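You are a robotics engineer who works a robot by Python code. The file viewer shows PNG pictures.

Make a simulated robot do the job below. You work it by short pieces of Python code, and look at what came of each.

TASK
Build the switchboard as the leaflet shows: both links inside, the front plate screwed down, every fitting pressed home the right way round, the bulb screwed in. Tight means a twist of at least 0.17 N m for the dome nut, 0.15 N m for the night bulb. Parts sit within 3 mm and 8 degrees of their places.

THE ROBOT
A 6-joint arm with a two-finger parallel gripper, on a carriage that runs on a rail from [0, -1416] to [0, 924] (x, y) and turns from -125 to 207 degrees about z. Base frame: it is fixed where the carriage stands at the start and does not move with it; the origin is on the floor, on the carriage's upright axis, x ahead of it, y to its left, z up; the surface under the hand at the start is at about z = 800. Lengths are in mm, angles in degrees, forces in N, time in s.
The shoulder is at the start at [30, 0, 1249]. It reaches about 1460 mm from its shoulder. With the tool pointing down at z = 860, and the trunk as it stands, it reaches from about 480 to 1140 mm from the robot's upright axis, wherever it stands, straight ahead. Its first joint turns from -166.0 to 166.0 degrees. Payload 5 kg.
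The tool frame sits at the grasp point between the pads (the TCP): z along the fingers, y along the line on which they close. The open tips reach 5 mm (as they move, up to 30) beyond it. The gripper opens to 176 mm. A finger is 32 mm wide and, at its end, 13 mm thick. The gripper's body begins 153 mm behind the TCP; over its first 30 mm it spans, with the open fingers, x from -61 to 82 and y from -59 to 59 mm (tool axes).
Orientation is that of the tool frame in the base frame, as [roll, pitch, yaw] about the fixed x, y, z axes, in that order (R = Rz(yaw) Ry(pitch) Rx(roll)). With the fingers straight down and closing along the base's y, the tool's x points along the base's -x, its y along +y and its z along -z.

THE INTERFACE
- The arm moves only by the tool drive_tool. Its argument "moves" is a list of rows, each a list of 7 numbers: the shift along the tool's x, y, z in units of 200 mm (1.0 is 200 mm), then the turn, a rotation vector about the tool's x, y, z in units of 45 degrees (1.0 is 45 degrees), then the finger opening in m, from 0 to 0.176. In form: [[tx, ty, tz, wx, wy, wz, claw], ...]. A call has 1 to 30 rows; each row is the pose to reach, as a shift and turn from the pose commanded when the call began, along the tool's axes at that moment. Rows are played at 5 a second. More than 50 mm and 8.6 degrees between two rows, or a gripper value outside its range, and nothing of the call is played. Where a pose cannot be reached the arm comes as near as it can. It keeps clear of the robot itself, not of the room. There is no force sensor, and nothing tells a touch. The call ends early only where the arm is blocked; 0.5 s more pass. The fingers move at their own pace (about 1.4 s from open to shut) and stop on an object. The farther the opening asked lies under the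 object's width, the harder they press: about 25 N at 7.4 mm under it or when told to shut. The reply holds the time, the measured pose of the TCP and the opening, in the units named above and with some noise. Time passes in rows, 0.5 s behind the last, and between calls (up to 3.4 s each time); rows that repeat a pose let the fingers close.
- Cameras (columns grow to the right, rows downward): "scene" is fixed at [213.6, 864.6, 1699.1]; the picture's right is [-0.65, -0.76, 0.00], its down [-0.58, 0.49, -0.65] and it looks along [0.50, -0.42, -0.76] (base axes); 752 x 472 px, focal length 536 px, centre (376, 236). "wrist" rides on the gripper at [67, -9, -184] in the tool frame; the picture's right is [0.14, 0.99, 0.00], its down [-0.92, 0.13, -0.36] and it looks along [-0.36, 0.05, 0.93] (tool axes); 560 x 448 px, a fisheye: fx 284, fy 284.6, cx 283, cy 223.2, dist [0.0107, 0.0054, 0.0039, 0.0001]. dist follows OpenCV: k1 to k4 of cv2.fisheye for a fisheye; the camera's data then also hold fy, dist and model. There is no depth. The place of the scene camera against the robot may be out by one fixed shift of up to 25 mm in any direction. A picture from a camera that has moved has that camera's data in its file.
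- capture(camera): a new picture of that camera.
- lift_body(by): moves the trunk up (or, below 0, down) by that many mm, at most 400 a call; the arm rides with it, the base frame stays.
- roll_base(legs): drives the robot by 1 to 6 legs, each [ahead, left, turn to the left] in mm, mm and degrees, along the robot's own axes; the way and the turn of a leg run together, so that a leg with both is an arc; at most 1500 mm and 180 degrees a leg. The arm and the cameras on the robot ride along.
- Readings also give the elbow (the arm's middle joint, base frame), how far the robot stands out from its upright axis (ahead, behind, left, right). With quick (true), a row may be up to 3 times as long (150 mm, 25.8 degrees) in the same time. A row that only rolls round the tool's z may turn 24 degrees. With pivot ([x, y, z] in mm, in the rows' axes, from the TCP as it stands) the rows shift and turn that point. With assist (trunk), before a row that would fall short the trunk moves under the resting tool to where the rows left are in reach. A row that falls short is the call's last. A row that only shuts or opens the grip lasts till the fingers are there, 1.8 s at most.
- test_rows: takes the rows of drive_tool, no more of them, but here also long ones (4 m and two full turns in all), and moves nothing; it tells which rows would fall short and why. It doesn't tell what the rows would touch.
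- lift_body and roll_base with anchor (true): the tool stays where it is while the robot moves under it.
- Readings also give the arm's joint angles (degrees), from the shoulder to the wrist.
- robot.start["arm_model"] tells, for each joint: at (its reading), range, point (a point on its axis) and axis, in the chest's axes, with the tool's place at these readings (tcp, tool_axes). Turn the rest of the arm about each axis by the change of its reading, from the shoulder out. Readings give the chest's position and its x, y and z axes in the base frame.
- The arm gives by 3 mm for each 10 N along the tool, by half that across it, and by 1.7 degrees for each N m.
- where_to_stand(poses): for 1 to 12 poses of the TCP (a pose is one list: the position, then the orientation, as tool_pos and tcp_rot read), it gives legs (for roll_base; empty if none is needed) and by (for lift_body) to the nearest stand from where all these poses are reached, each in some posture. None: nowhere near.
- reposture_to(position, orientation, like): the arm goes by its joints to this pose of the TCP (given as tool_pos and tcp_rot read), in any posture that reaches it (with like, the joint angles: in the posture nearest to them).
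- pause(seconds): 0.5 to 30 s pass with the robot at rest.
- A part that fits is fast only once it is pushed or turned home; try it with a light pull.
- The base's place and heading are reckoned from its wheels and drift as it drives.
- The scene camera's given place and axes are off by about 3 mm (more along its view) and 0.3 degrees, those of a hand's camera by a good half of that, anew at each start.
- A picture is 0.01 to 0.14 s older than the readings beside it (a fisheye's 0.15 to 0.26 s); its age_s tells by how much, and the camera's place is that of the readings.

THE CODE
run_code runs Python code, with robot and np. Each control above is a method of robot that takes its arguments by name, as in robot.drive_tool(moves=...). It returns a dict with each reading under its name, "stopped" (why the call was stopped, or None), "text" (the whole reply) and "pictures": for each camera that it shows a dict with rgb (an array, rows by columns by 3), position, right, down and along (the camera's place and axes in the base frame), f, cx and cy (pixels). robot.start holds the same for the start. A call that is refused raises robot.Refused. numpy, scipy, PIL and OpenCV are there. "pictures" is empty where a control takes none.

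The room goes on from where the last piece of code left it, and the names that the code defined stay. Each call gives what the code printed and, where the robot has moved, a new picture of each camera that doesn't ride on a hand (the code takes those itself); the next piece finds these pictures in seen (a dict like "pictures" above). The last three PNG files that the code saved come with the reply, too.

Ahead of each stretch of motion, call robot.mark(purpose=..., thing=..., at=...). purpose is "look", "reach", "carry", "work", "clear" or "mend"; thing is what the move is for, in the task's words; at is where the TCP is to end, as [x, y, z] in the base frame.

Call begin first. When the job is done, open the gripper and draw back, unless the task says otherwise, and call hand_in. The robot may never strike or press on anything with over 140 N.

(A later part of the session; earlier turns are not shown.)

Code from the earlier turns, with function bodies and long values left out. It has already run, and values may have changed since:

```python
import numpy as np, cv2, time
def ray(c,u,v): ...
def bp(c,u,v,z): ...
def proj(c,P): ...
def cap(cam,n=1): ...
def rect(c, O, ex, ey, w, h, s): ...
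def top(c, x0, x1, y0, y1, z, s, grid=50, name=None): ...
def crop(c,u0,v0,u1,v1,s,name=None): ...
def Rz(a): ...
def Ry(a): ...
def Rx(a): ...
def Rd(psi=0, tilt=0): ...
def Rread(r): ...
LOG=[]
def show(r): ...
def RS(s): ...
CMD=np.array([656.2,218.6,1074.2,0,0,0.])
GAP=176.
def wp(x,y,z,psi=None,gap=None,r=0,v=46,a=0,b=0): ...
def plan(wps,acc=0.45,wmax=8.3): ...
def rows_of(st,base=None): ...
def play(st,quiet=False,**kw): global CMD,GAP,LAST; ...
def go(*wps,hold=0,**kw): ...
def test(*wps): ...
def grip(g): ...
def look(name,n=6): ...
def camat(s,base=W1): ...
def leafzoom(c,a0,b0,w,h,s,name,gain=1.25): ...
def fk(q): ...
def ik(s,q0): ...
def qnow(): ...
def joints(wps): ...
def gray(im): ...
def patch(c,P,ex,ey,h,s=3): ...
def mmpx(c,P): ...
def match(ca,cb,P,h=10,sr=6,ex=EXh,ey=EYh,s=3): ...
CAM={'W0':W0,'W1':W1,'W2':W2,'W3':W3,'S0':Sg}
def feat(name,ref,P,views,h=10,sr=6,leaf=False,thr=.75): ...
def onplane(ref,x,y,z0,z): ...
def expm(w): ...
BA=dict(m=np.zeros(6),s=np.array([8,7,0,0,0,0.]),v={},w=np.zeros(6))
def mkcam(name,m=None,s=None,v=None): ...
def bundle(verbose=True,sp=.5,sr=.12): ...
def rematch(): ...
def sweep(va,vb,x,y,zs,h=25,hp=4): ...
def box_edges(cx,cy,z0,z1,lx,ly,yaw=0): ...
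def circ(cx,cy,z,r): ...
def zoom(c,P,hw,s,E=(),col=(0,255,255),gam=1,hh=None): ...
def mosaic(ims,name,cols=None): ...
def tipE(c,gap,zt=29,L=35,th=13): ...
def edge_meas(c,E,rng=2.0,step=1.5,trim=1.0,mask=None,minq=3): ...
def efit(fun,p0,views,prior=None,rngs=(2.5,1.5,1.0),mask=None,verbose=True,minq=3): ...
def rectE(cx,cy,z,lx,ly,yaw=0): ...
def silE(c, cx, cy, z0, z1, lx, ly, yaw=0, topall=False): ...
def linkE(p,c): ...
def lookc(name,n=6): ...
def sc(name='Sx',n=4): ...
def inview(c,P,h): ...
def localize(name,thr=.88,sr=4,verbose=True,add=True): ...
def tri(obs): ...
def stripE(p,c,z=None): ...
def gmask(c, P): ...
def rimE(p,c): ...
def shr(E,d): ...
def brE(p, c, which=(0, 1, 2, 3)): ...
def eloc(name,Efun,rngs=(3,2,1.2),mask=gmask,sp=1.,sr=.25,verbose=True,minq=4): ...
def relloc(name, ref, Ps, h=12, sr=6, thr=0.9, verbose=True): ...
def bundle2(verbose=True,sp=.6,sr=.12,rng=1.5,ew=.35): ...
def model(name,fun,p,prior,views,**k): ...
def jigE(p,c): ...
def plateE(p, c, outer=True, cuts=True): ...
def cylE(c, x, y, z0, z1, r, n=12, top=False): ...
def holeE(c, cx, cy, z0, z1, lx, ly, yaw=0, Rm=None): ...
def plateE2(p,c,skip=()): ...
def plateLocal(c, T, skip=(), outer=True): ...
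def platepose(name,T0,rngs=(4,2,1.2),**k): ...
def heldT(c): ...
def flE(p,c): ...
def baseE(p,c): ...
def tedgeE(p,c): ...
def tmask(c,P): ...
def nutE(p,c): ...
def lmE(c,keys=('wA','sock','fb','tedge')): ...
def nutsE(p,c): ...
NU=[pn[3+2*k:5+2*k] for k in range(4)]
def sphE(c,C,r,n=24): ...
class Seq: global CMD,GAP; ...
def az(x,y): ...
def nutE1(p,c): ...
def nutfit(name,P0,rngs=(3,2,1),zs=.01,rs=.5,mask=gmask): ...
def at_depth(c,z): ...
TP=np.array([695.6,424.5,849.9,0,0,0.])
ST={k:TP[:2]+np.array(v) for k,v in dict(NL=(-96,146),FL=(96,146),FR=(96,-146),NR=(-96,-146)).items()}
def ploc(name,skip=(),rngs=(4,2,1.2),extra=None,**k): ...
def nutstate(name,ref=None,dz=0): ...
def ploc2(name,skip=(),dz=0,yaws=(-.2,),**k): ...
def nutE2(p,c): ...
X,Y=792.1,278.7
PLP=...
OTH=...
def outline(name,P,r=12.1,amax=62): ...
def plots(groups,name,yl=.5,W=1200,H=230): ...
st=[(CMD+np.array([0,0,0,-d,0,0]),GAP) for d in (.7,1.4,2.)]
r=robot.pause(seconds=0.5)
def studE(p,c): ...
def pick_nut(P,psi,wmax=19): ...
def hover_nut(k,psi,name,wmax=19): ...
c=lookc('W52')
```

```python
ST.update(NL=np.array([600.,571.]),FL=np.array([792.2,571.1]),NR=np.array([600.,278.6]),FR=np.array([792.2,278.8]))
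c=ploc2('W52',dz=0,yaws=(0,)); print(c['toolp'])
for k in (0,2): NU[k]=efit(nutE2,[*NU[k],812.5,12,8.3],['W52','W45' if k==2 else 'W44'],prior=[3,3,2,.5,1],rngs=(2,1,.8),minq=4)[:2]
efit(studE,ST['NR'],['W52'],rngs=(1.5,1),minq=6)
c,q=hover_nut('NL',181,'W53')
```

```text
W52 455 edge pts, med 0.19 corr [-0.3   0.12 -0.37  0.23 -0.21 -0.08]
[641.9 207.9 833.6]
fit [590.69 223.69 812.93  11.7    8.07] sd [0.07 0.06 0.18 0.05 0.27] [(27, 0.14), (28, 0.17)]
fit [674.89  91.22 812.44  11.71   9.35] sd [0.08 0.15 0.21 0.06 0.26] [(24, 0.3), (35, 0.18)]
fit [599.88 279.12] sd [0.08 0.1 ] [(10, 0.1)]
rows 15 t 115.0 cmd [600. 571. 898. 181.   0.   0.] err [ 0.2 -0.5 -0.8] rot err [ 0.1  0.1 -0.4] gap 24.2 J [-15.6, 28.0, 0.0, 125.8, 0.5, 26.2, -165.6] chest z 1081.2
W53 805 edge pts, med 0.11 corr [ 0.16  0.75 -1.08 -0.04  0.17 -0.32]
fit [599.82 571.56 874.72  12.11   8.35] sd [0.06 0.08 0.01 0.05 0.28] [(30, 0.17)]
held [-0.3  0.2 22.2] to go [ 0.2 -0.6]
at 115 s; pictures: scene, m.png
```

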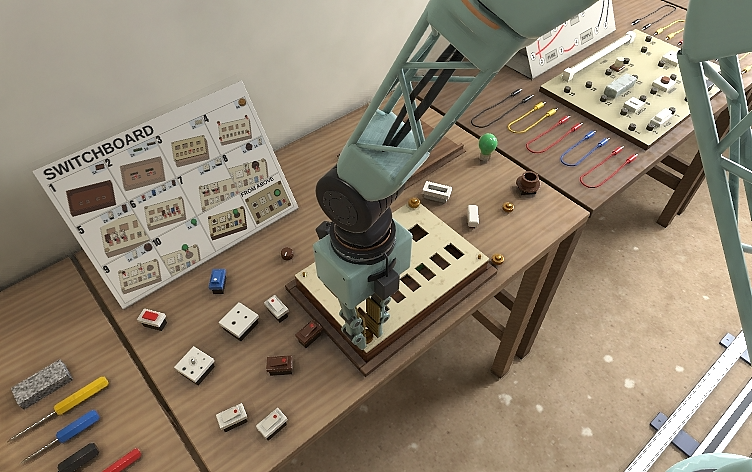

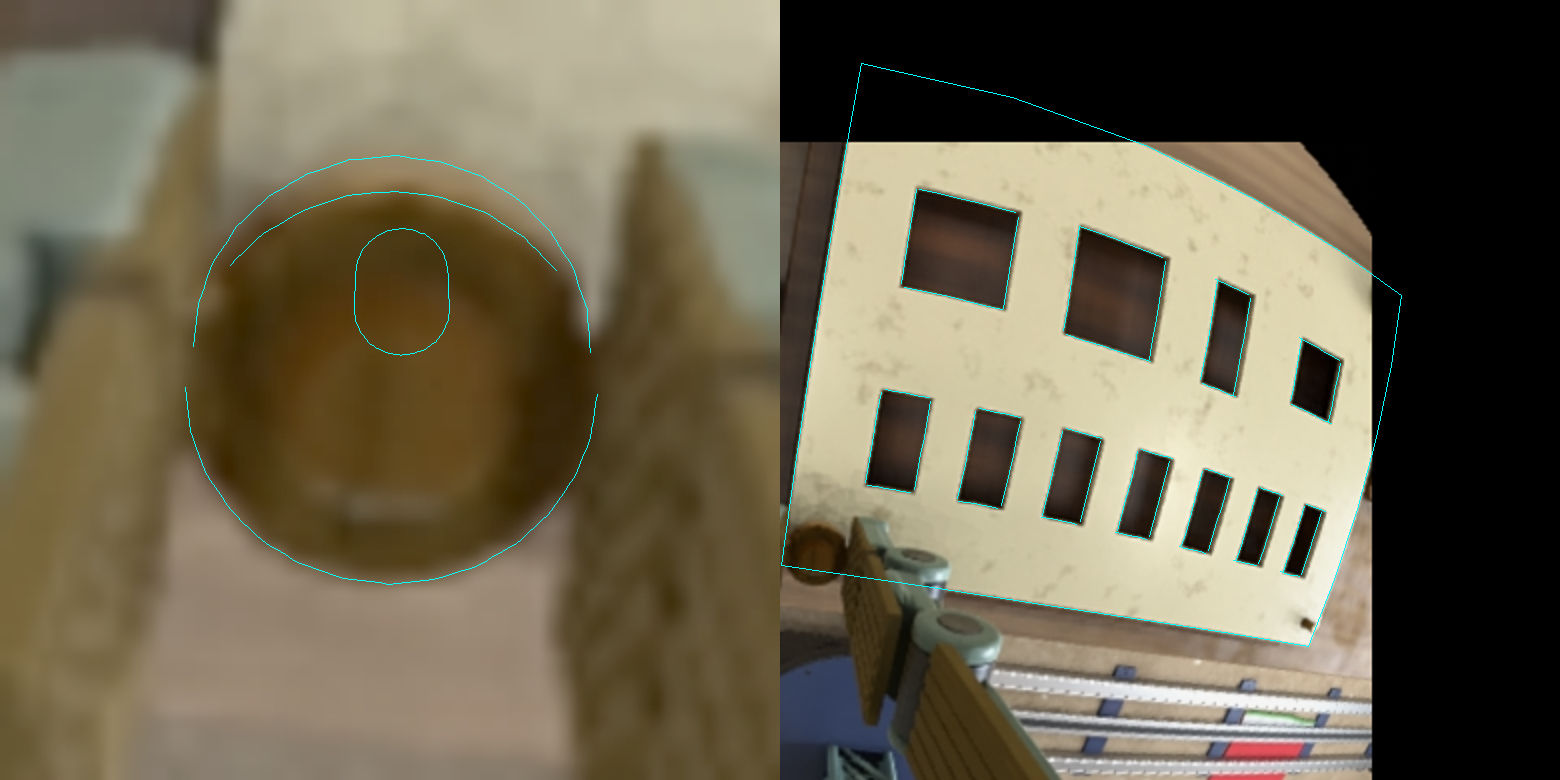

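```python
def nutcheck(name,S,z0,dz=0):
    c=lookc(name); c=ploc2(name,dz=dz,yaws=(0,))
    q=efit(nutE2,[*S,z0,12.15,8.3],[name],prior=[.01,.01,5,.01,.01],rngs=(2,1.5,1,.8),minq=4,verbose=False)
    print('TCP',c['toolp'],'disc top above plate %.2f'%(q[2]-TP[2])); return c,q
def first_stroke(k,d):
    X,Y=CMD[0]+d[0],CMD[1]+d[1]; robot.mark(purpose='work',thing='dome nut',at=[X,Y,882.5])
    Seq().go(wp(X,Y,893,r=1.5,v=5),wp(X,Y,884.5,v=4)).turn(-332,dz=-.5,w=23.5).hold(2).run()
first_stroke('NL',[-.1,-.55])
c,q=nutcheck('W54',ST['NL'],864.5,2)
mosaic([zoom('W54',q[:3],30,13,nutE2(q,c),gam=.7),zoom(sc(),q[:3],20,19.5,gam=.8)],'m.png')
```

```text
rows 22 t 120.2 cmd [ 599.9  570.5  884.  -151.     0.     0. ] err [ 0.4 -1.2  1.9] rot err [-0.  -0.   0.2] gap 24.2 J [-15.7, 28.9, 0.0, 126.3, 0.0, 24.8, 166.4] chest z 1081.2
W54 686 edge pts, med 0.09 corr [-0.22  0.78  2.09 -0.09  0.    0.45]
TCP [599.7 571.2 886.1] disc top above plate 13.72
at 120 s; pictures: scene, m.png
```

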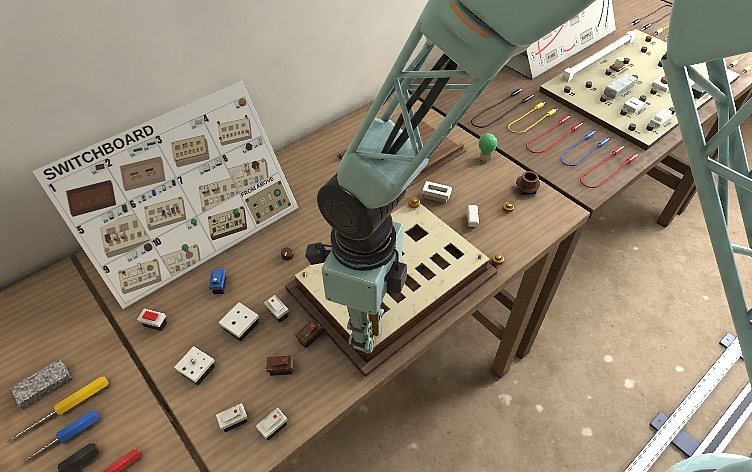

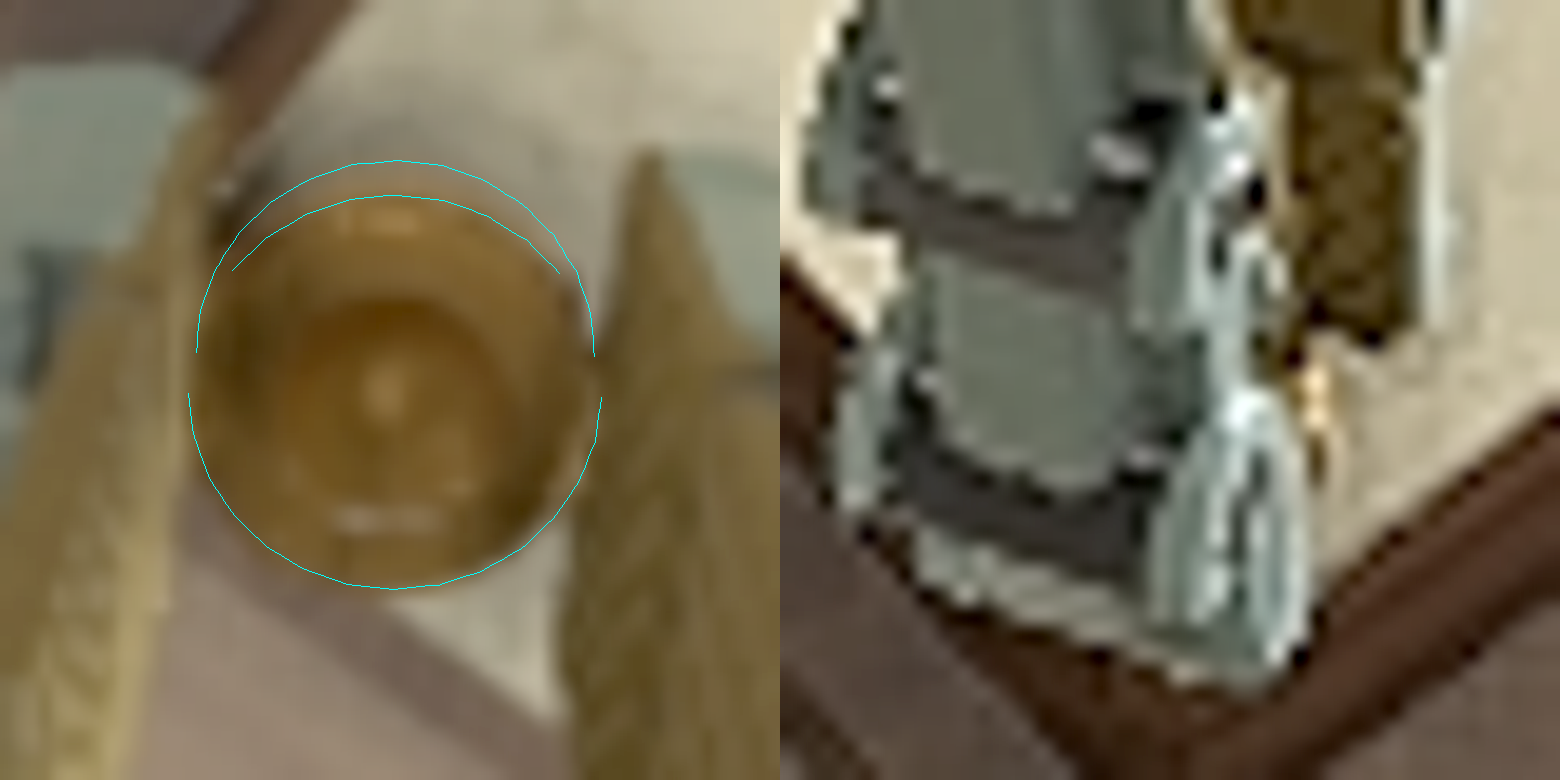

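```python
def cycle(psi0,sweep=332,dz=-.6,hold=0):
    Seq().grip(33).turn(psi0-CMD[3],w=23.5).grip(15).run(quiet=True)
    s=Seq().turn(-sweep,dz=dz,w=23.5)
    if hold: s.hold(hold)
    return s.run()
cycle(181,dz=-.5); cycle(181,dz=-.5); cycle(181,dz=-.4,hold=2)
c,q=nutcheck('W55',ST['NL'],862,0)
mosaic([zoom('W55',q[:3],30,13,nutE2(q,c),gam=.7)],'m.png')
```

```text
rows 16 t 130.2 cmd [ 599.9  570.5  883.5 -151.     0.     0. ] err [-0.9 -1.2 -0.8] rot err [-0.1  0.2 -0. ] gap 23.2 J [-15.7, 29.2, 0.0, 126.3, -0.2, 24.7, 166.7] chest z 1081.2
rows 16 t 140.3 cmd [ 599.9  570.5  883.  -151.     0.     0. ] err [-0.5 -0.4 -0.4] rot err [ 0.1  0.2 -0.4] gap 24.5 J [-15.6, 29.3, 0.0, 126.3, 0.4, 24.5, 166.4] chest z 1081.2
rows 18 t 150.5 cmd [ 599.9  570.5  882.6 -151.     0.     0. ] err [ 0.1 -0.6 -1.1] rot err [ 0.2 -0.1 -0.2] gap 24.2 J [-15.6, 29.2, 0.0, 126.5, 0.4, 24.1, 166.3] chest z 1081.2
W55 697 edge pts, med 0.09 corr [-0.3   0.68 -0.86  0.09 -0.05 -0.21]
TCP [599.6 571.1 881.7] disc top above plate 12.01
at 151 s; pictures: scene, m.png
```

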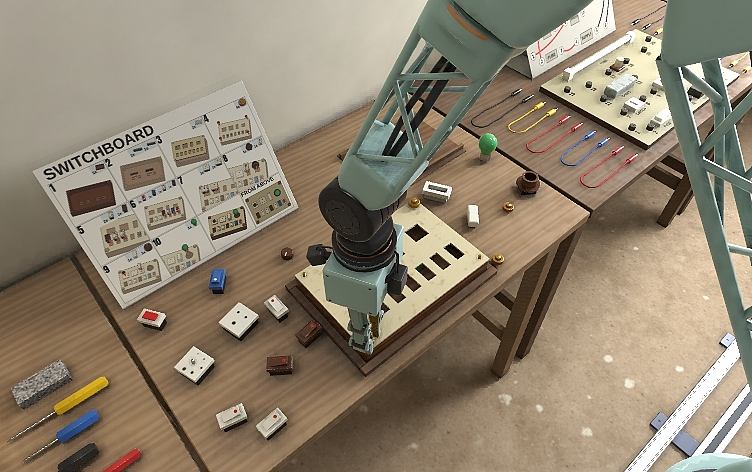

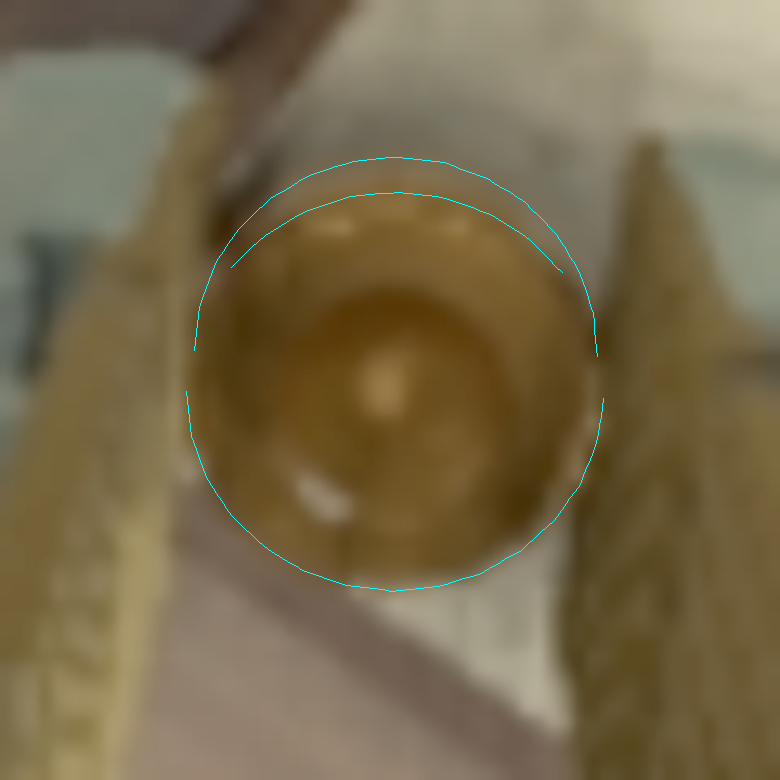

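```python
def snug_stroke(psi0,sweep,name,S,regrip=True):
    if regrip: Seq().grip(33).turn(psi0-CMD[3],w=23.5).grip(15).run(quiet=True)
    s=Seq().turn(-sweep,w=23.5); e=s.st[-1][0]
    s.st+=[(e+np.array([0,0,0,-d,0,0]),15) for d in (2.,3.,3.7,4.2,4.4,4.5)]; s.run()
    return nutcheck(name,S,861.3,0)
def springback(name,ref,g=35):
    Seq().grip(g).hold().run(); lookc(name); v0=BA['v'][ref]
    c=ploc2(name,dz=0,yaws=(0,)); d=v0[5]-BA['v'][name][5]; print('spring-back %.2f deg = %.2f N m'%(d,d/1.7))
c,q=snug_stroke(181,255,'W56',ST['NL'])
```

```text
rows 18 t 161.1 cmd [599.9 570.5 882.6 -78.5   0.    0. ] err [-0.5 -0.2  1.4] rot err [ 0.1 -0.2 -0.3] gap 24.3 J [-15.5, 29.2, 0.0, 126.5, 0.3, 24.3, 93.8] chest z 1081.2
W56 145 edge pts, med 0.08 corr [-0.28 -0.65 -0.03  0.2  -0.07  0.22]
TCP [599.6 569.8 882.6] disc top above plate 9.79
at 161 s; pictures: scene
```

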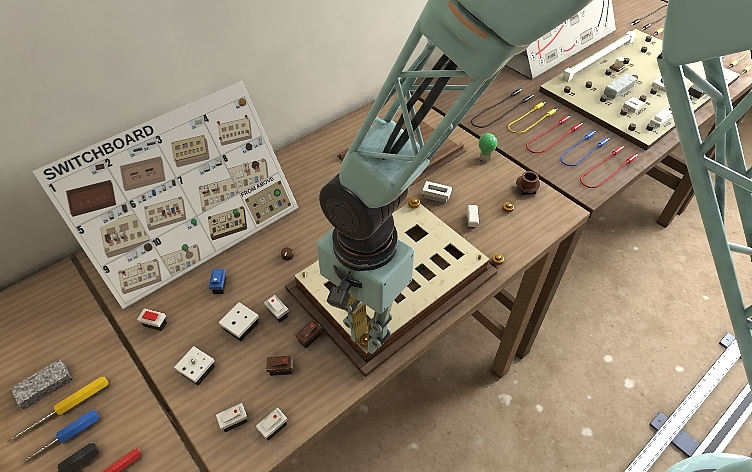

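```python
s=Seq().turn(-69,w=23.5).hold(1); e=s.st[-1][0]; s.st+=[(e+np.array([0,0,0,-d,0,0]),15) for d in (.7,1.4,2.1,2.8)]; s.run()
c,q=nutcheck('W57',ST['NL'],861.3,0)
r=robot.pause(seconds=0.5); LAST=r; show(r)
c,q=nutcheck('W58',ST['NL'],861.3,0)
```

```text
rows 9 t 163.3 cmd [ 599.9  570.5  882.6 -150.3    0.     0. ] err [-0.1 -0.6  0.7] rot err [0.1 0.  0.4] gap 24.3 J [-15.6, 29.2, 0.0, 126.4, 0.2, 24.4, 165.2] chest z 1081.2
W57 678 edge pts, med 0.09 corr [-1.01  0.25  0.01 -0.04  0.31  0.98]
TCP [598.9 570.7 882.6] disc top above plate 11.13
t 163.8 pos [599.9, 570.0, 883.3] rot [-179.9, 0.2, 29.7] gap 24.3 J [-15.7, 29.3, 0.0, 126.2, 0.2, 24.7, 165.6] stopped None
W58 688 edge pts, med 0.09 corr [-0.96  0.29 -0.06 -0.09  0.34  0.27]
TCP [598.9 570.7 882.5] disc top above plate 11.29
at 164 s; pictures: scene
```

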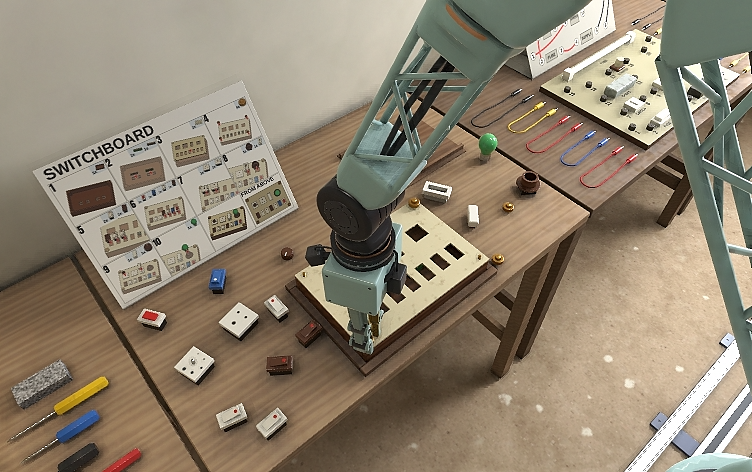

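```python
robot.mark(purpose='clear',thing='dome nut',at=[CMD[0],CMD[1],918])
springback('W59','W58')
```

```text
rows 2 t 164.6 cmd [ 599.9  570.5  882.6 -150.3    0.     0. ] err [ 0.1 -0.5  0.7] rot err [-0.   0.2 -0. ] gap 34.9 J [-15.7, 29.3, 0.0, 126.2, 0.2, 24.7, 165.6] chest z 1081.2
W59 668 edge pts, med 0.10 corr [-0.92  0.3  -0.07 -0.08  0.31  0.23]
spring-back 0.04 deg = 0.02 N m
at 165 s; pictures: scene
```

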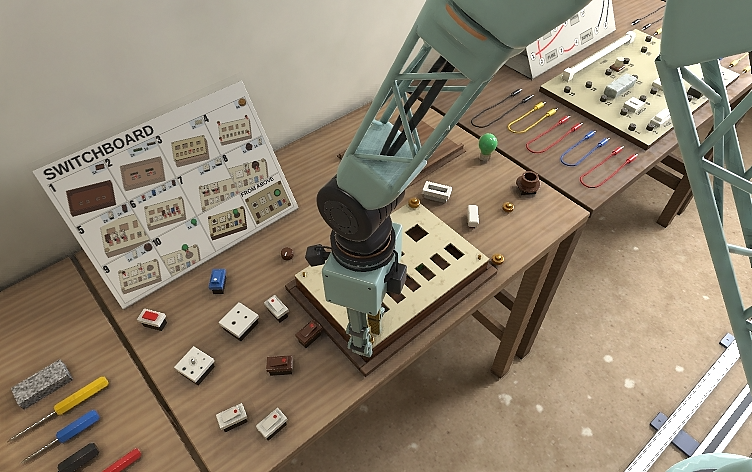

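```python
c=lookc('W60',10); c=ploc2('W60',dz=0,yaws=(0,))
P=[*ST['NL'],861.3]
mosaic([zoom(v,P,36,10,gam=.7) for v in ['W58','W59','W60']]+[zoom('W51',[*ST['FR'],861.3],36,10,gam=.7)],'m.png',2)
for l in LOG[-8:]: print(l[0],l[2]['clock'],l[2]['tool_pos'],l[2]['tcp_rot'],l[2]['joint angles'],l[2]['finger_gap'])
```

```text
W60 668 edge pts, med 0.10 corr [-0.92  0.3  -0.07 -0.08  0.31  0.23]
[599.9 570.5 883.5 181.    0.    0. ] 135.9 [599.3, 569.6, 883.0] [179.9, -0.1, 1.1] [-15.8, 29.2, 0.0, 126.4, -0.2, 24.5, -165.3] 24.5
[ 599.9  570.5  883.  -151.     0.     0. ] 140.3 [599.4, 570.1, 882.6] [-179.8, 0.1, 28.6] [-15.6, 29.3, 0.0, 126.3, 0.4, 24.5, 166.4] 24.5
[599.9 570.5 883.  181.    0.    0. ] 145.5 [599.6, 570.3, 882.6] [179.9, -0.1, 0.9] [-15.8, 29.3, 0.0, 126.3, -0.2, 24.5, -165.1] 24.2
[ 599.9  570.5  882.6 -151.     0.     0. ] 150.5 [600.0, 569.9, 881.5] [-179.9, -0.2, 28.8] [-15.6, 29.2, 0.0, 126.5, 0.4, 24.1, 166.3] 24.2
[599.9 570.5 882.6 181.    0.    0. ] 156.7 [599.1, 569.8, 883.0] [179.8, 0.0, 1.2] [-15.9, 29.2, 0.0, 126.3, -0.6, 24.6, -164.9] 24.2
[599.9 570.5 882.6 -78.5   0.    0. ] 161.1 [599.4, 570.2, 884.0] [179.8, -0.1, 101.2] [-15.5, 29.2, 0.0, 126.5, 0.3, 24.3, 93.8] 24.3
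[ 599.9  570.5  882.6 -150.3    0.     0. ] 163.3 [599.8, 569.9, 883.3] [-179.9, 0.0, 30.1] [-15.6, 29.2, 0.0, 126.4, 0.2, 24.4, 165.2] 24.3
[ 599.9  570.5  882.6 -150.3    0.     0. ] 164.6 [600.0, 570.0, 883.3] [-179.9, 0.2, 29.7] [-15.7, 29.3, 0.0, 126.2, 0.2, 24.7, 165.6] 34.9
at 165 s; pictures: m.png
```

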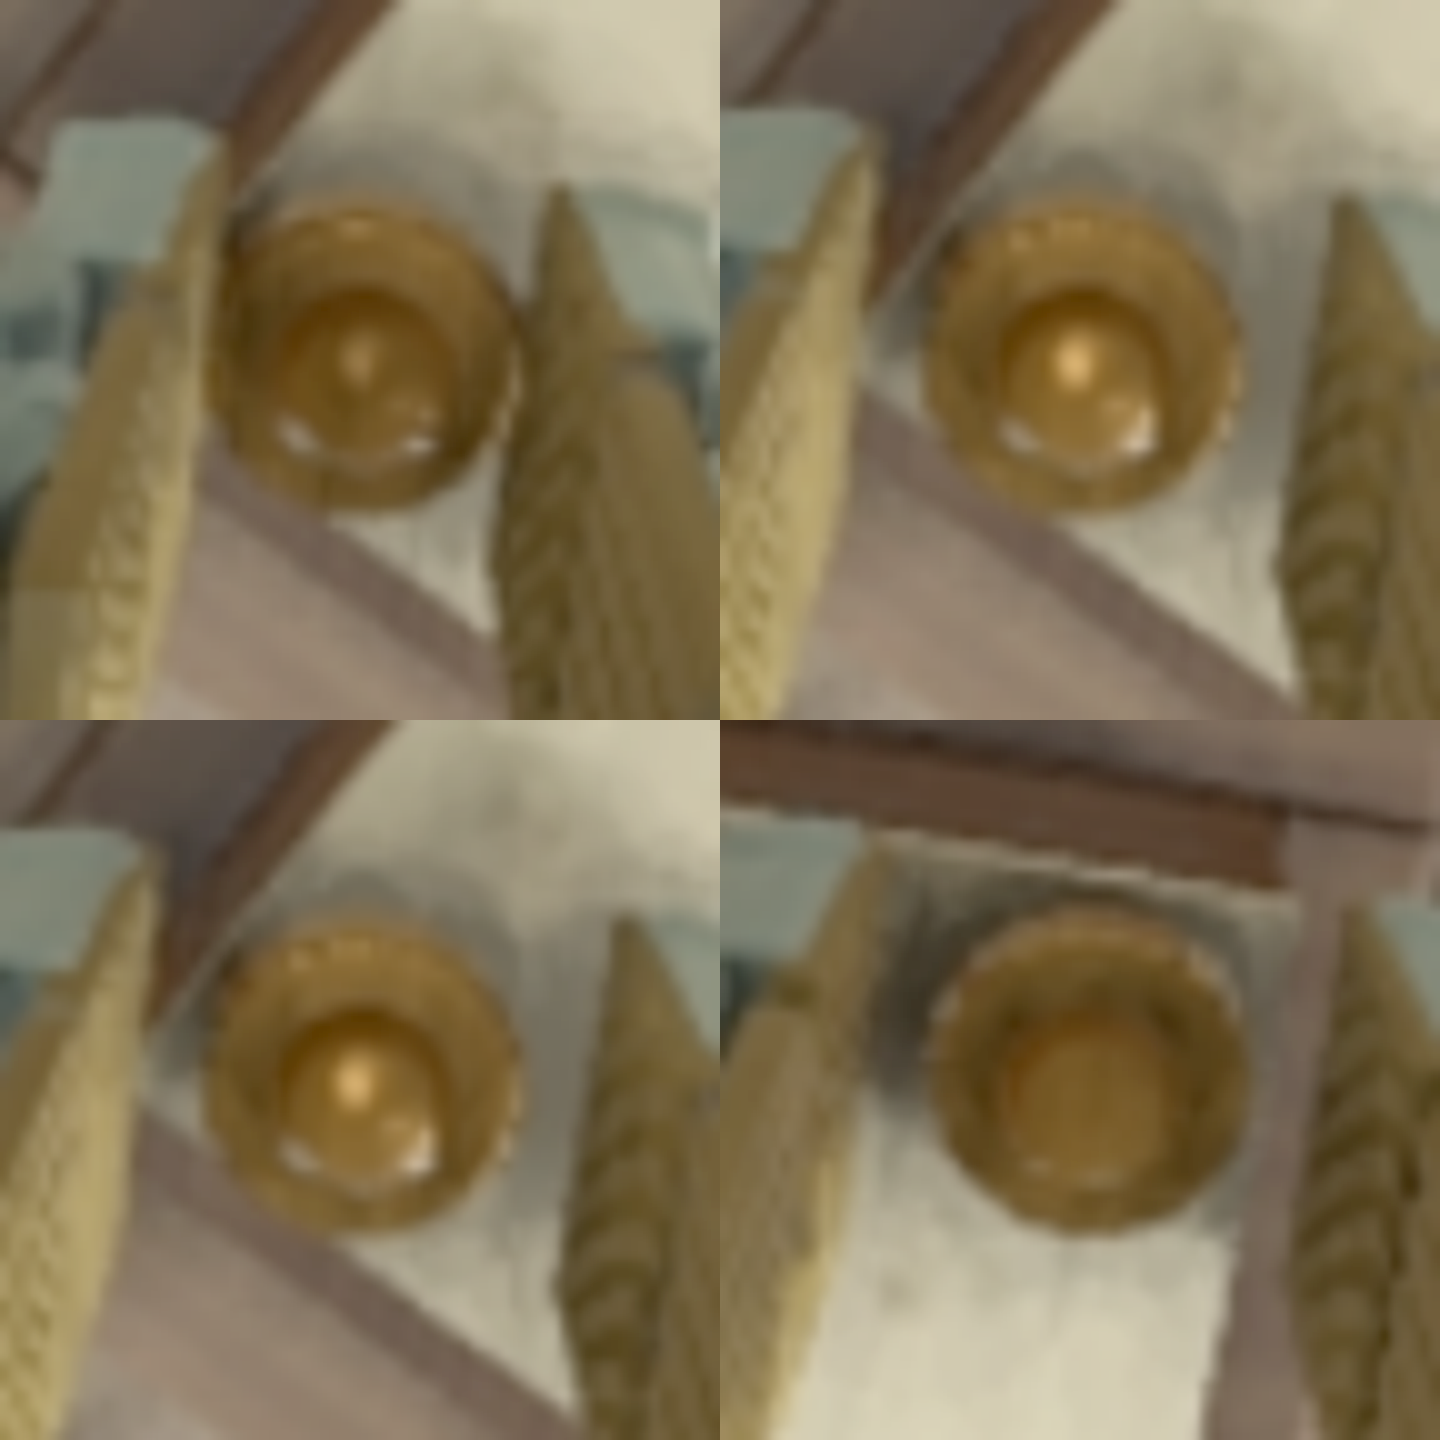

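```python
robot.mark(purpose='work',thing='dome nut',at=[CMD[0],CMD[1],882.6])
play([(CMD+np.array([0,0,0,d,0,0]),GAP) for d in (.7,1.4,2.1,2.8)])
c=lookc('W61'); c=ploc2('W61',dz=0,yaws=(-.3,))
Seq().turn(30-CMD[3],w=23.5).grip(15).run()
s=Seq().turn(-177.5,w=23.5).hold(1); e=s.st[-1][0]; s.st+=[(e+np.array([0,0,0,-d,0,0]),15) for d in (.7,1.4,2.1,2.8)]; s.run()
c,q=nutcheck('W62',ST['NL'],861.3,0)
r=robot.pause(seconds=0.5); LAST=r; show(r)
c,q=nutcheck('W63',ST['NL'],861.3,0)
```

```text
rows 4 t 165.8 cmd [ 599.9  570.5  882.6 -147.5    0.     0. ] err [ 0.4 -0.7  0.8] rot err [-0.   0.2 -0.2] gap 34.9 J [-15.6, 29.3, 0.0, 126.2, 0.2, 24.7, 163.1] chest z 1081.2
W61 640 edge pts, med 0.10 corr [-0.08 -0.41 -0.09 -0.1   0.3  -0.09]
rows 10 t 169.1 cmd [599.9 570.5 882.6  30.    0.    0. ] err [-0.1 -0.7  0.7] rot err [ 0.2 -0.3  0.2] gap 24.6 J [-15.6, 29.2, 0.0, 126.5, 0.1, 24.1, -14.8] chest z 1081.2
rows 14 t 172.5 cmd [ 599.9  570.5  882.6 -150.3    0.     0. ] err [ 0.  -0.4  0.6] rot err [-0.2 -0.   0.3] gap 24.1 J [-15.8, 29.3, 0.0, 126.4, -0.4, 24.4, 166.0] chest z 1081.2
W62 670 edge pts, med 0.09 corr [-0.75  0.58 -0.   -0.26  0.06  1.38]
TCP [599.2 571.  882.6] disc top above plate 10.83
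t 173.0 pos [599.9, 570.1, 883.2] rot [179.9, 0.2, 29.8] gap 24.1 J [-15.8, 29.3, 0.0, 126.3, -0.4, 24.5, 166.3] stopped None
W63 683 edge pts, med 0.10 corr [-0.73  0.57  0.07 -0.25  0.14  0.28]
TCP [599.2 571.  882.7] disc top above plate 11.27
at 173 s; pictures: scene
```

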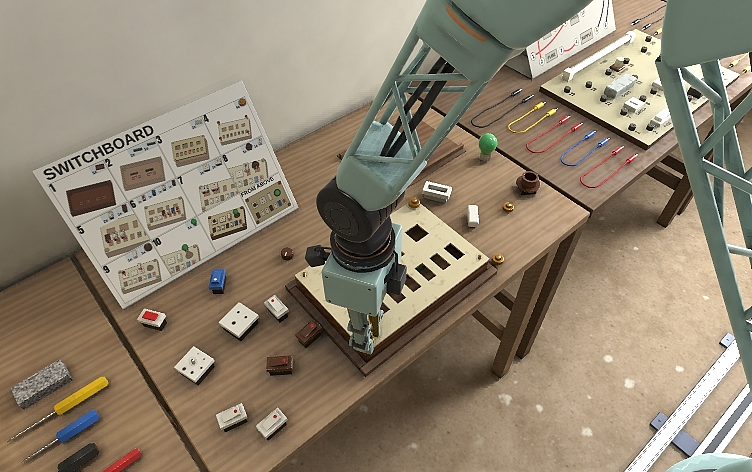

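```python
robot.mark(purpose='clear',thing='dome nut',at=[CMD[0],CMD[1],918])
springback('W64','W63')
```

```text
rows 2 t 173.7 cmd [ 599.9  570.5  882.6 -150.3    0.     0. ] err [ 0.3 -0.7  0.6] rot err [-0.2  0.1  0.1] gap 35.5 J [-15.8, 29.3, 0.0, 126.3, -0.4, 24.5, 166.2] chest z 1081.2
W64 658 edge pts, med 0.10 corr [-0.19  0.08 -0.14 -0.25  0.17  0.23]
spring-back 0.05 deg = 0.03 N m
at 174 s; pictures: scene
```

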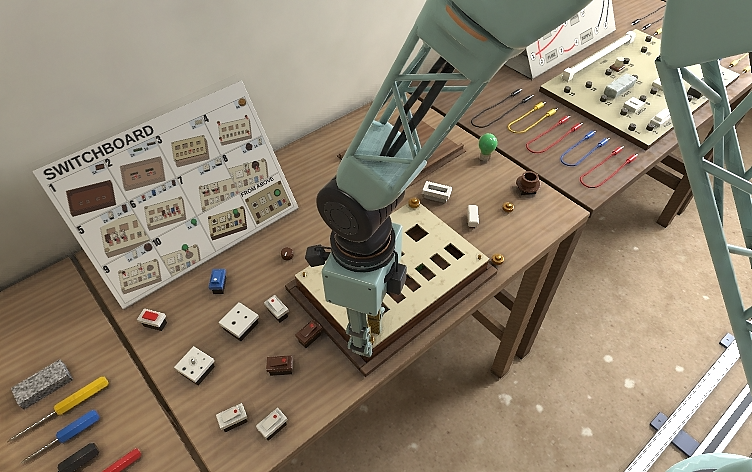

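```python
s=sc('S64',8)
def smask(box):
    def m(c,P):
        u,v=proj(c,P); return not any(a<u<b and d<v<e for a,b,d,e in box)
    return m
mk=smask([(300,425,180,372)])
for n in ['S24','S64']: efit(lambda T,c:plateLocal(c,T),TP,[n],prior=[10,10,.01,.01,.01,5],rngs=(1.5,1),minq=8,mask=mk)
LM=[[782,646,829],[790,648,834],[805,716,828],[815,705,828],[697,632,830],[690,620,833],[676,709,830],[886,556,817],[777,824,828],[651,823,828],[599,778,828],[914,700,828],[570,600,810],[820,600,810]]
for n in ['W55','W59','W64']:
    print(n,BA['v'][n])
V0={n:BA['v'][n].copy() for n in ['W59','W64','W63','W58']}
for n in V0:
    relloc(n,'W55',LM,h=9,sr=6,thr=.9); BA['v'][n]=V0[n]; CAM[n]=mkcam(n)
crop(CAM['W64'],0,0,560,448,2.4,'w.png')
```

```text
fit [695.92 424.35 849.9    0.     0.     0.03] sd [0.08 0.07 0.01 0.01 0.01 0.05] [(187, 0.06)]
fit [695.71 423.56 849.9    0.    -0.    -0.06] sd [0.08 0.07 0.01 0.01 0.01 0.05] [(187, 0.06)]
W55 [-0.3  0.7 -0.9  0.1 -0.  -0.2]
W59 [-0.9  0.3 -0.1 -0.1  0.3  0.2]
W64 [-0.2  0.1 -0.1 -0.2  0.2  0.2]
W59 4 patches med 0.04 give vs W55 [-0.44  0.09  0.1   0.02  0.08  0.24] moved [-0.44  0.09  0.1 ]
W64 4 patches med 0.06 give vs W55 [ 0.21 -0.41 -0.32 -0.04  0.02  0.31] moved [ 0.21 -0.41 -0.32]
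W63 4 patches med 0.04 give vs W55 [-0.34  0.12 -0.18 -0.13 -0.02  0.35] moved [-0.34  0.12 -0.18]
W58 4 patches med 0.15 give vs W55 [-0.54  0.17  0.27 -0.05  0.07  0.27] moved [-0.54  0.17  0.27]
at 174 s; pictures: w.png
```

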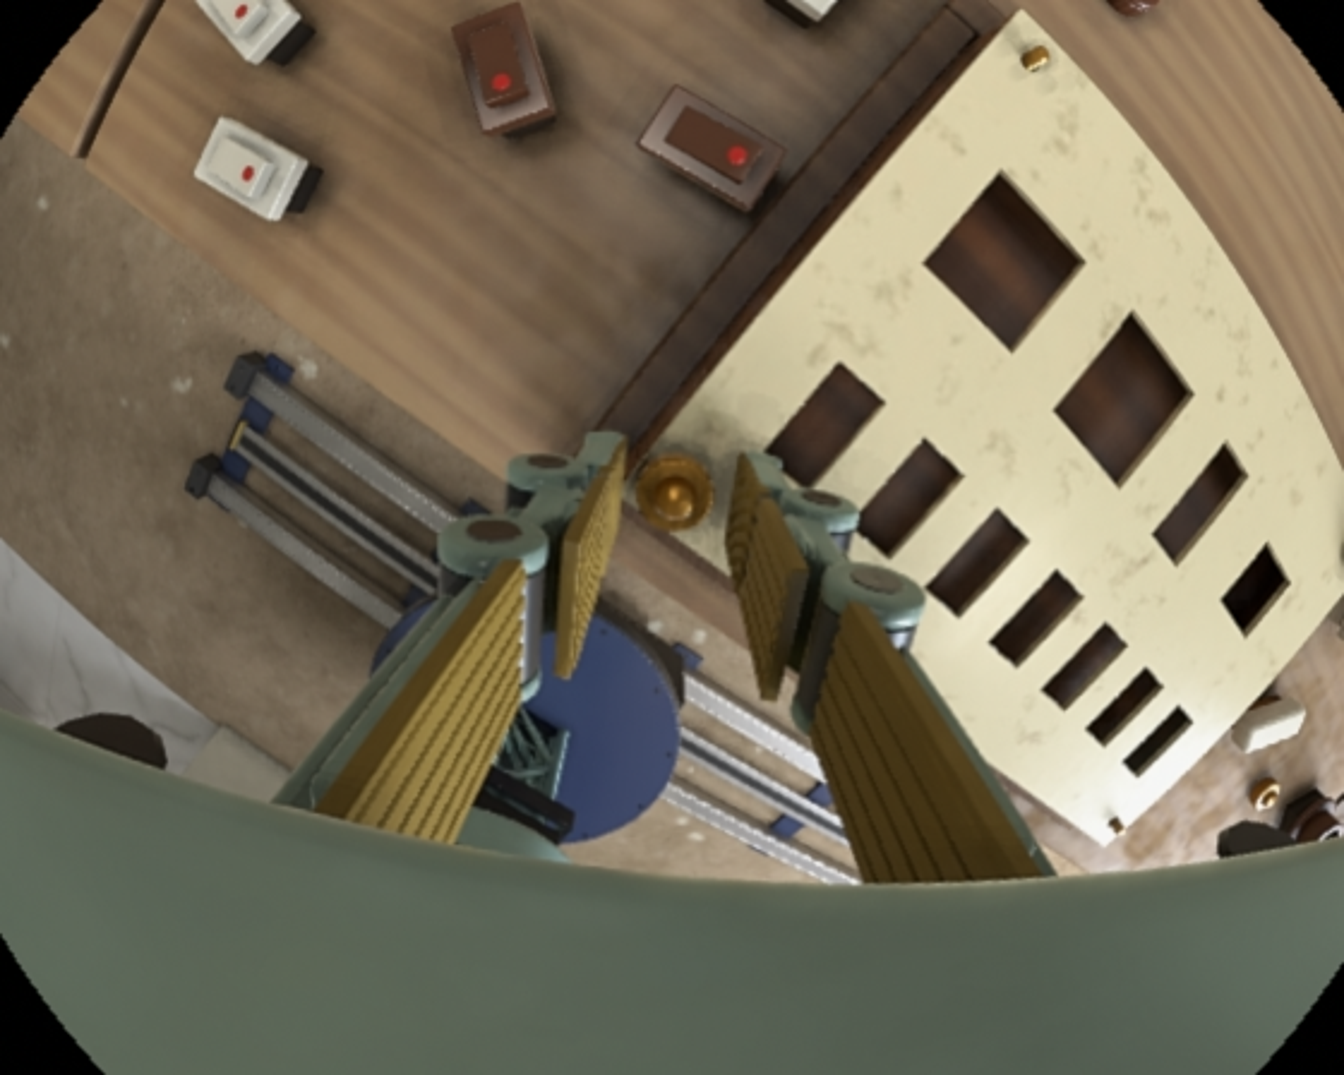

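```python
STL={k:ST[k]-TP[:2] for k in ST}
def setTP(x,y,yaw):
    global TP
    TP=np.array([x,y,849.9,0,0,yaw])
    for k in ST: ST[k]=TP[:2]+(Rz(yaw)@np.r_[STL[k],0])[:2]
setTP(695.4,423.8,-0.1)
def pick_nut(P,psi,wmax=19):
    robot.mark(purpose='reach',thing='dome nut',at=[P[0],P[1],834])
    Seq().go(wp(CMD[0],CMD[1],918,CMD[3],r=14),wp(P[0],P[1],918,psi,r=22),wp(P[0],P[1],850,psi,r=5,v=30),wp(P[0],P[1],834,psi,v=10),wmax=wmax).grip(15).run(quick=True)
pick_nut([675.1,91.0],20)
c=lookc('W65'); crop(c,0,0,560,448,2.2,'w.png')
assert 22<LAST['finger_gap']<26
c,q=hover_nut('FL',177,'W66')
```

```text
rows 17 t 178.2 cmd [675.1  91.  834.   20.    0.    0. ] err [-1.9 -0.4  0.1] rot err [ 0.  -0.1  0.1] gap 24.2 J [26.3, 39.5, 0.0, 110.9, 0.0, 29.6, -46.6] chest z 1081.2
rows 16 t 181.7 cmd [792.3 570.2 898.  177.    0.    0. ] err [-0.6 -1.4  1.1] rot err [ 0.1 -0.  -0.1] gap 24.2 J [-11.9, 38.5, 0.0, 101.1, -0.1, 40.3, -165.2] chest z 1081.2
W66 335 edge pts, med 0.14 corr [ 1.22 -0.33 -1.07 -0.26  0.37 -0.22]
fit [792.17 569.68 874.73  12.07   8.51] sd [0.07 0.07 0.01 0.05 0.28] [(34, 0.22)]
held [-1.2  0.2 22.2] to go [0.1 0.6]
at 182 s; pictures: scene, w.png, m.png
```

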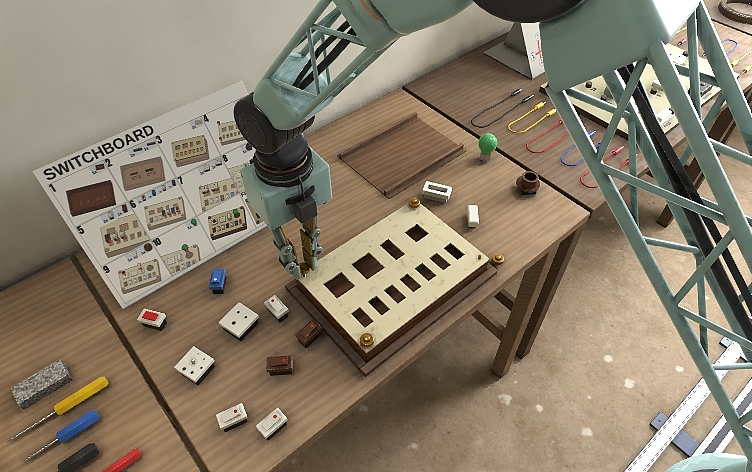

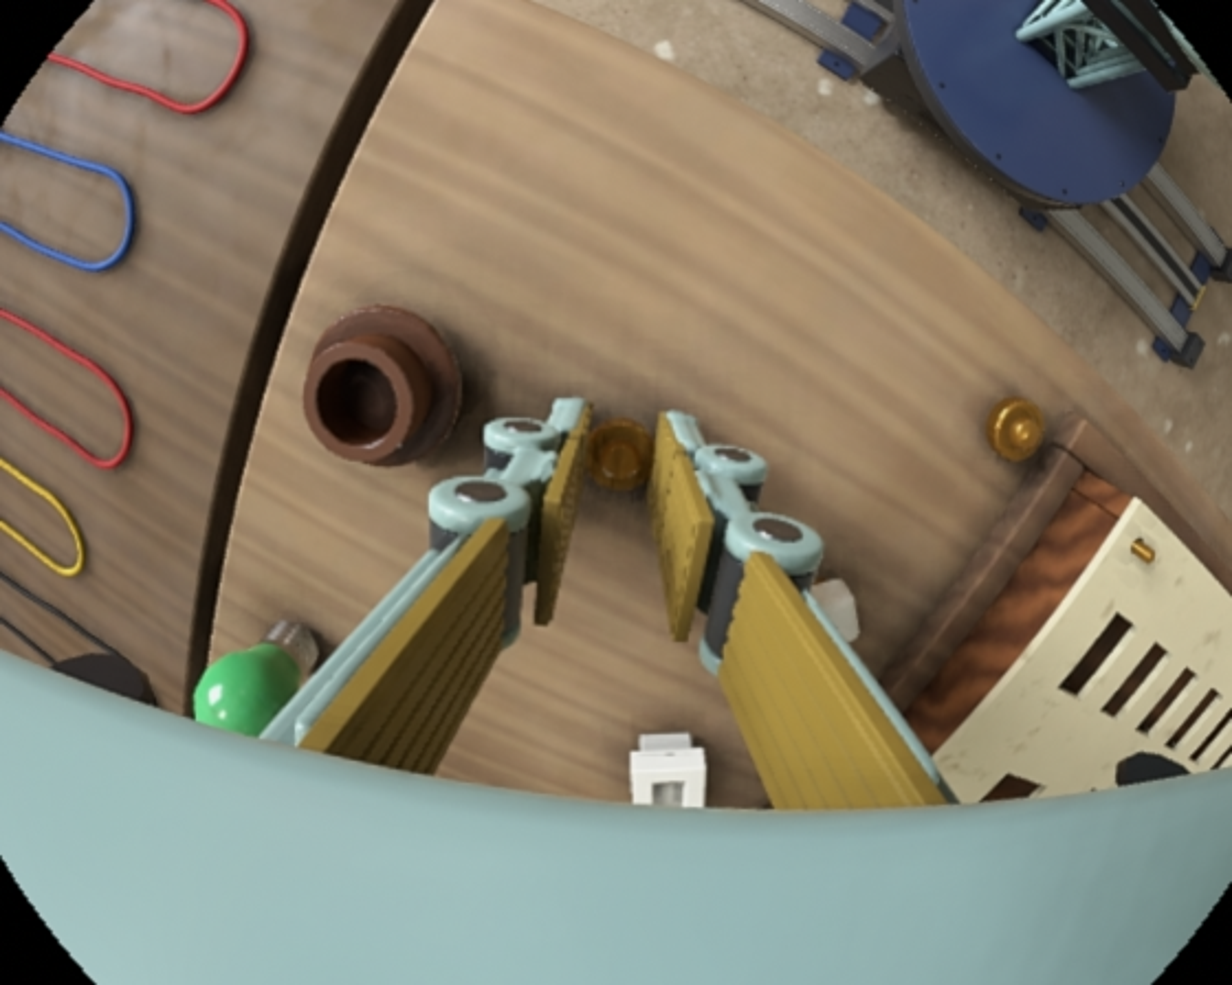

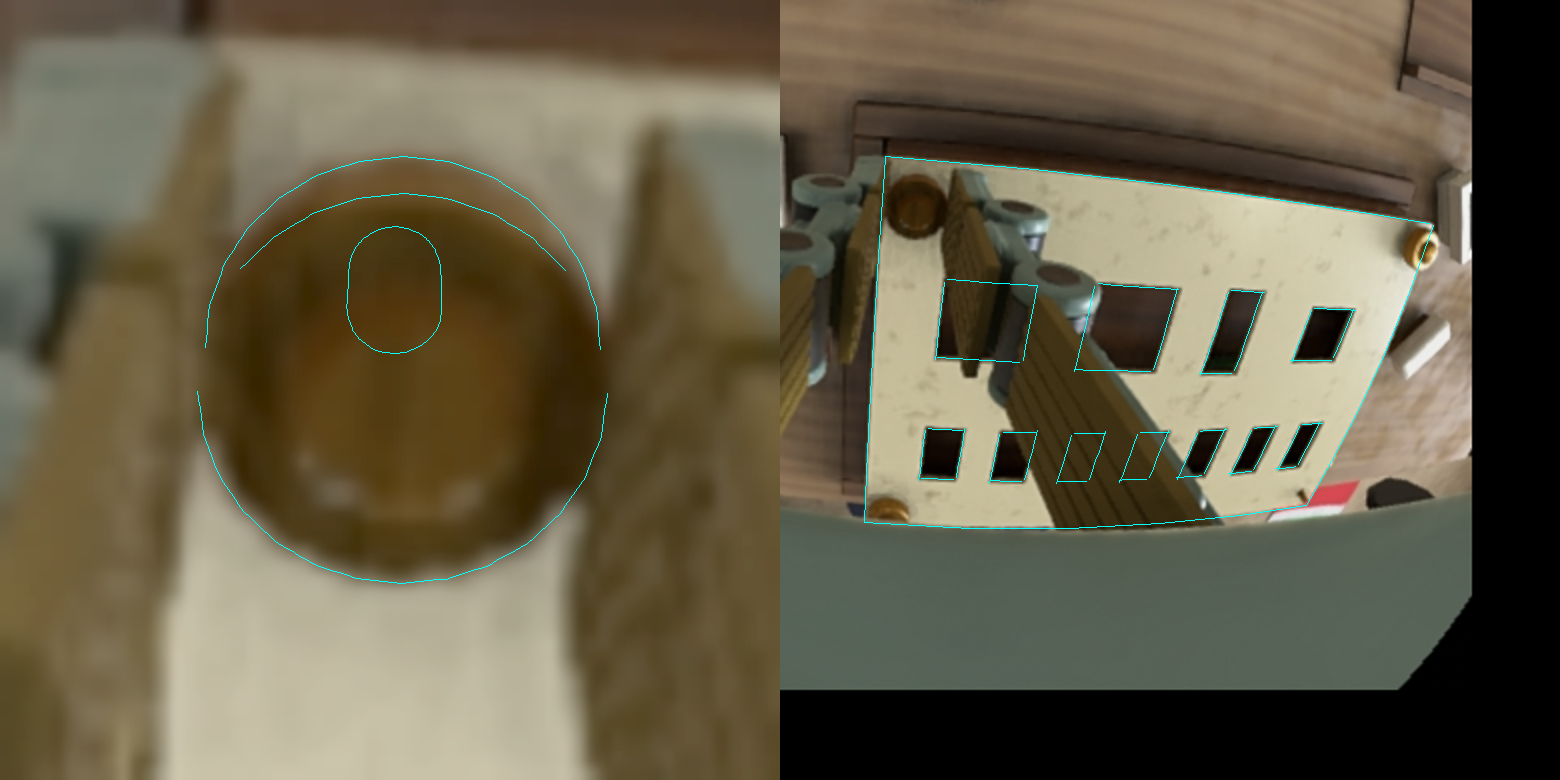

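```python
def first_stroke(k,d,ex=0,sweep=332):
    X,Y=CMD[0]+d[0],CMD[1]+d[1]; robot.mark(purpose='work',thing='dome nut',at=[X,Y,882.5])
    s=Seq().go(wp(X,Y,893,r=1.5,v=5),wp(X,Y,884.5,v=4)); n=len(s.st); A=s.st[-1][0][:3]+RS(s.st[-1][0])[:,0]*ex
    s.turn(-sweep,dz=-.5,w=23.5).hold(2)
    for i in range(n,len(s.st)):
        p=s.st[i][0].copy(); p[:2]=(A-RS(p)[:,0]*ex)[:2]; s.st[i]=(p,s.st[i][1])
    s.run(quick=abs(ex)>0); return A
A=first_stroke('FL',[0,.5],ex=-.9)
c,q=nutcheck('W67',ST['FL'],864.5,2)
mosaic([zoom('W67',q[:3],30,13,nutE2(q,c),gam=.7),zoom(sc(),q[:3],20,19.5,gam=.8)],'m.png')
```

```text
rows 22 t 186.9 cmd [ 792.2  571.2  884.  -155.     0.     0. ] err [-1.3 -1.3  0.5] rot err [-0.1 -0.  -0.3] gap 23.1 J [-11.9, 39.4, 0.0, 101.5, 0.0, 39.2, 167.1] chest z 1081.2
W67 112 edge pts, med 0.13 corr [ 0.22 -0.97  2.13  0.07 -0.11  0.06]
TCP [792.4 570.2 886.1] disc top above plate 15.59
at 187 s; pictures: scene, m.png
```

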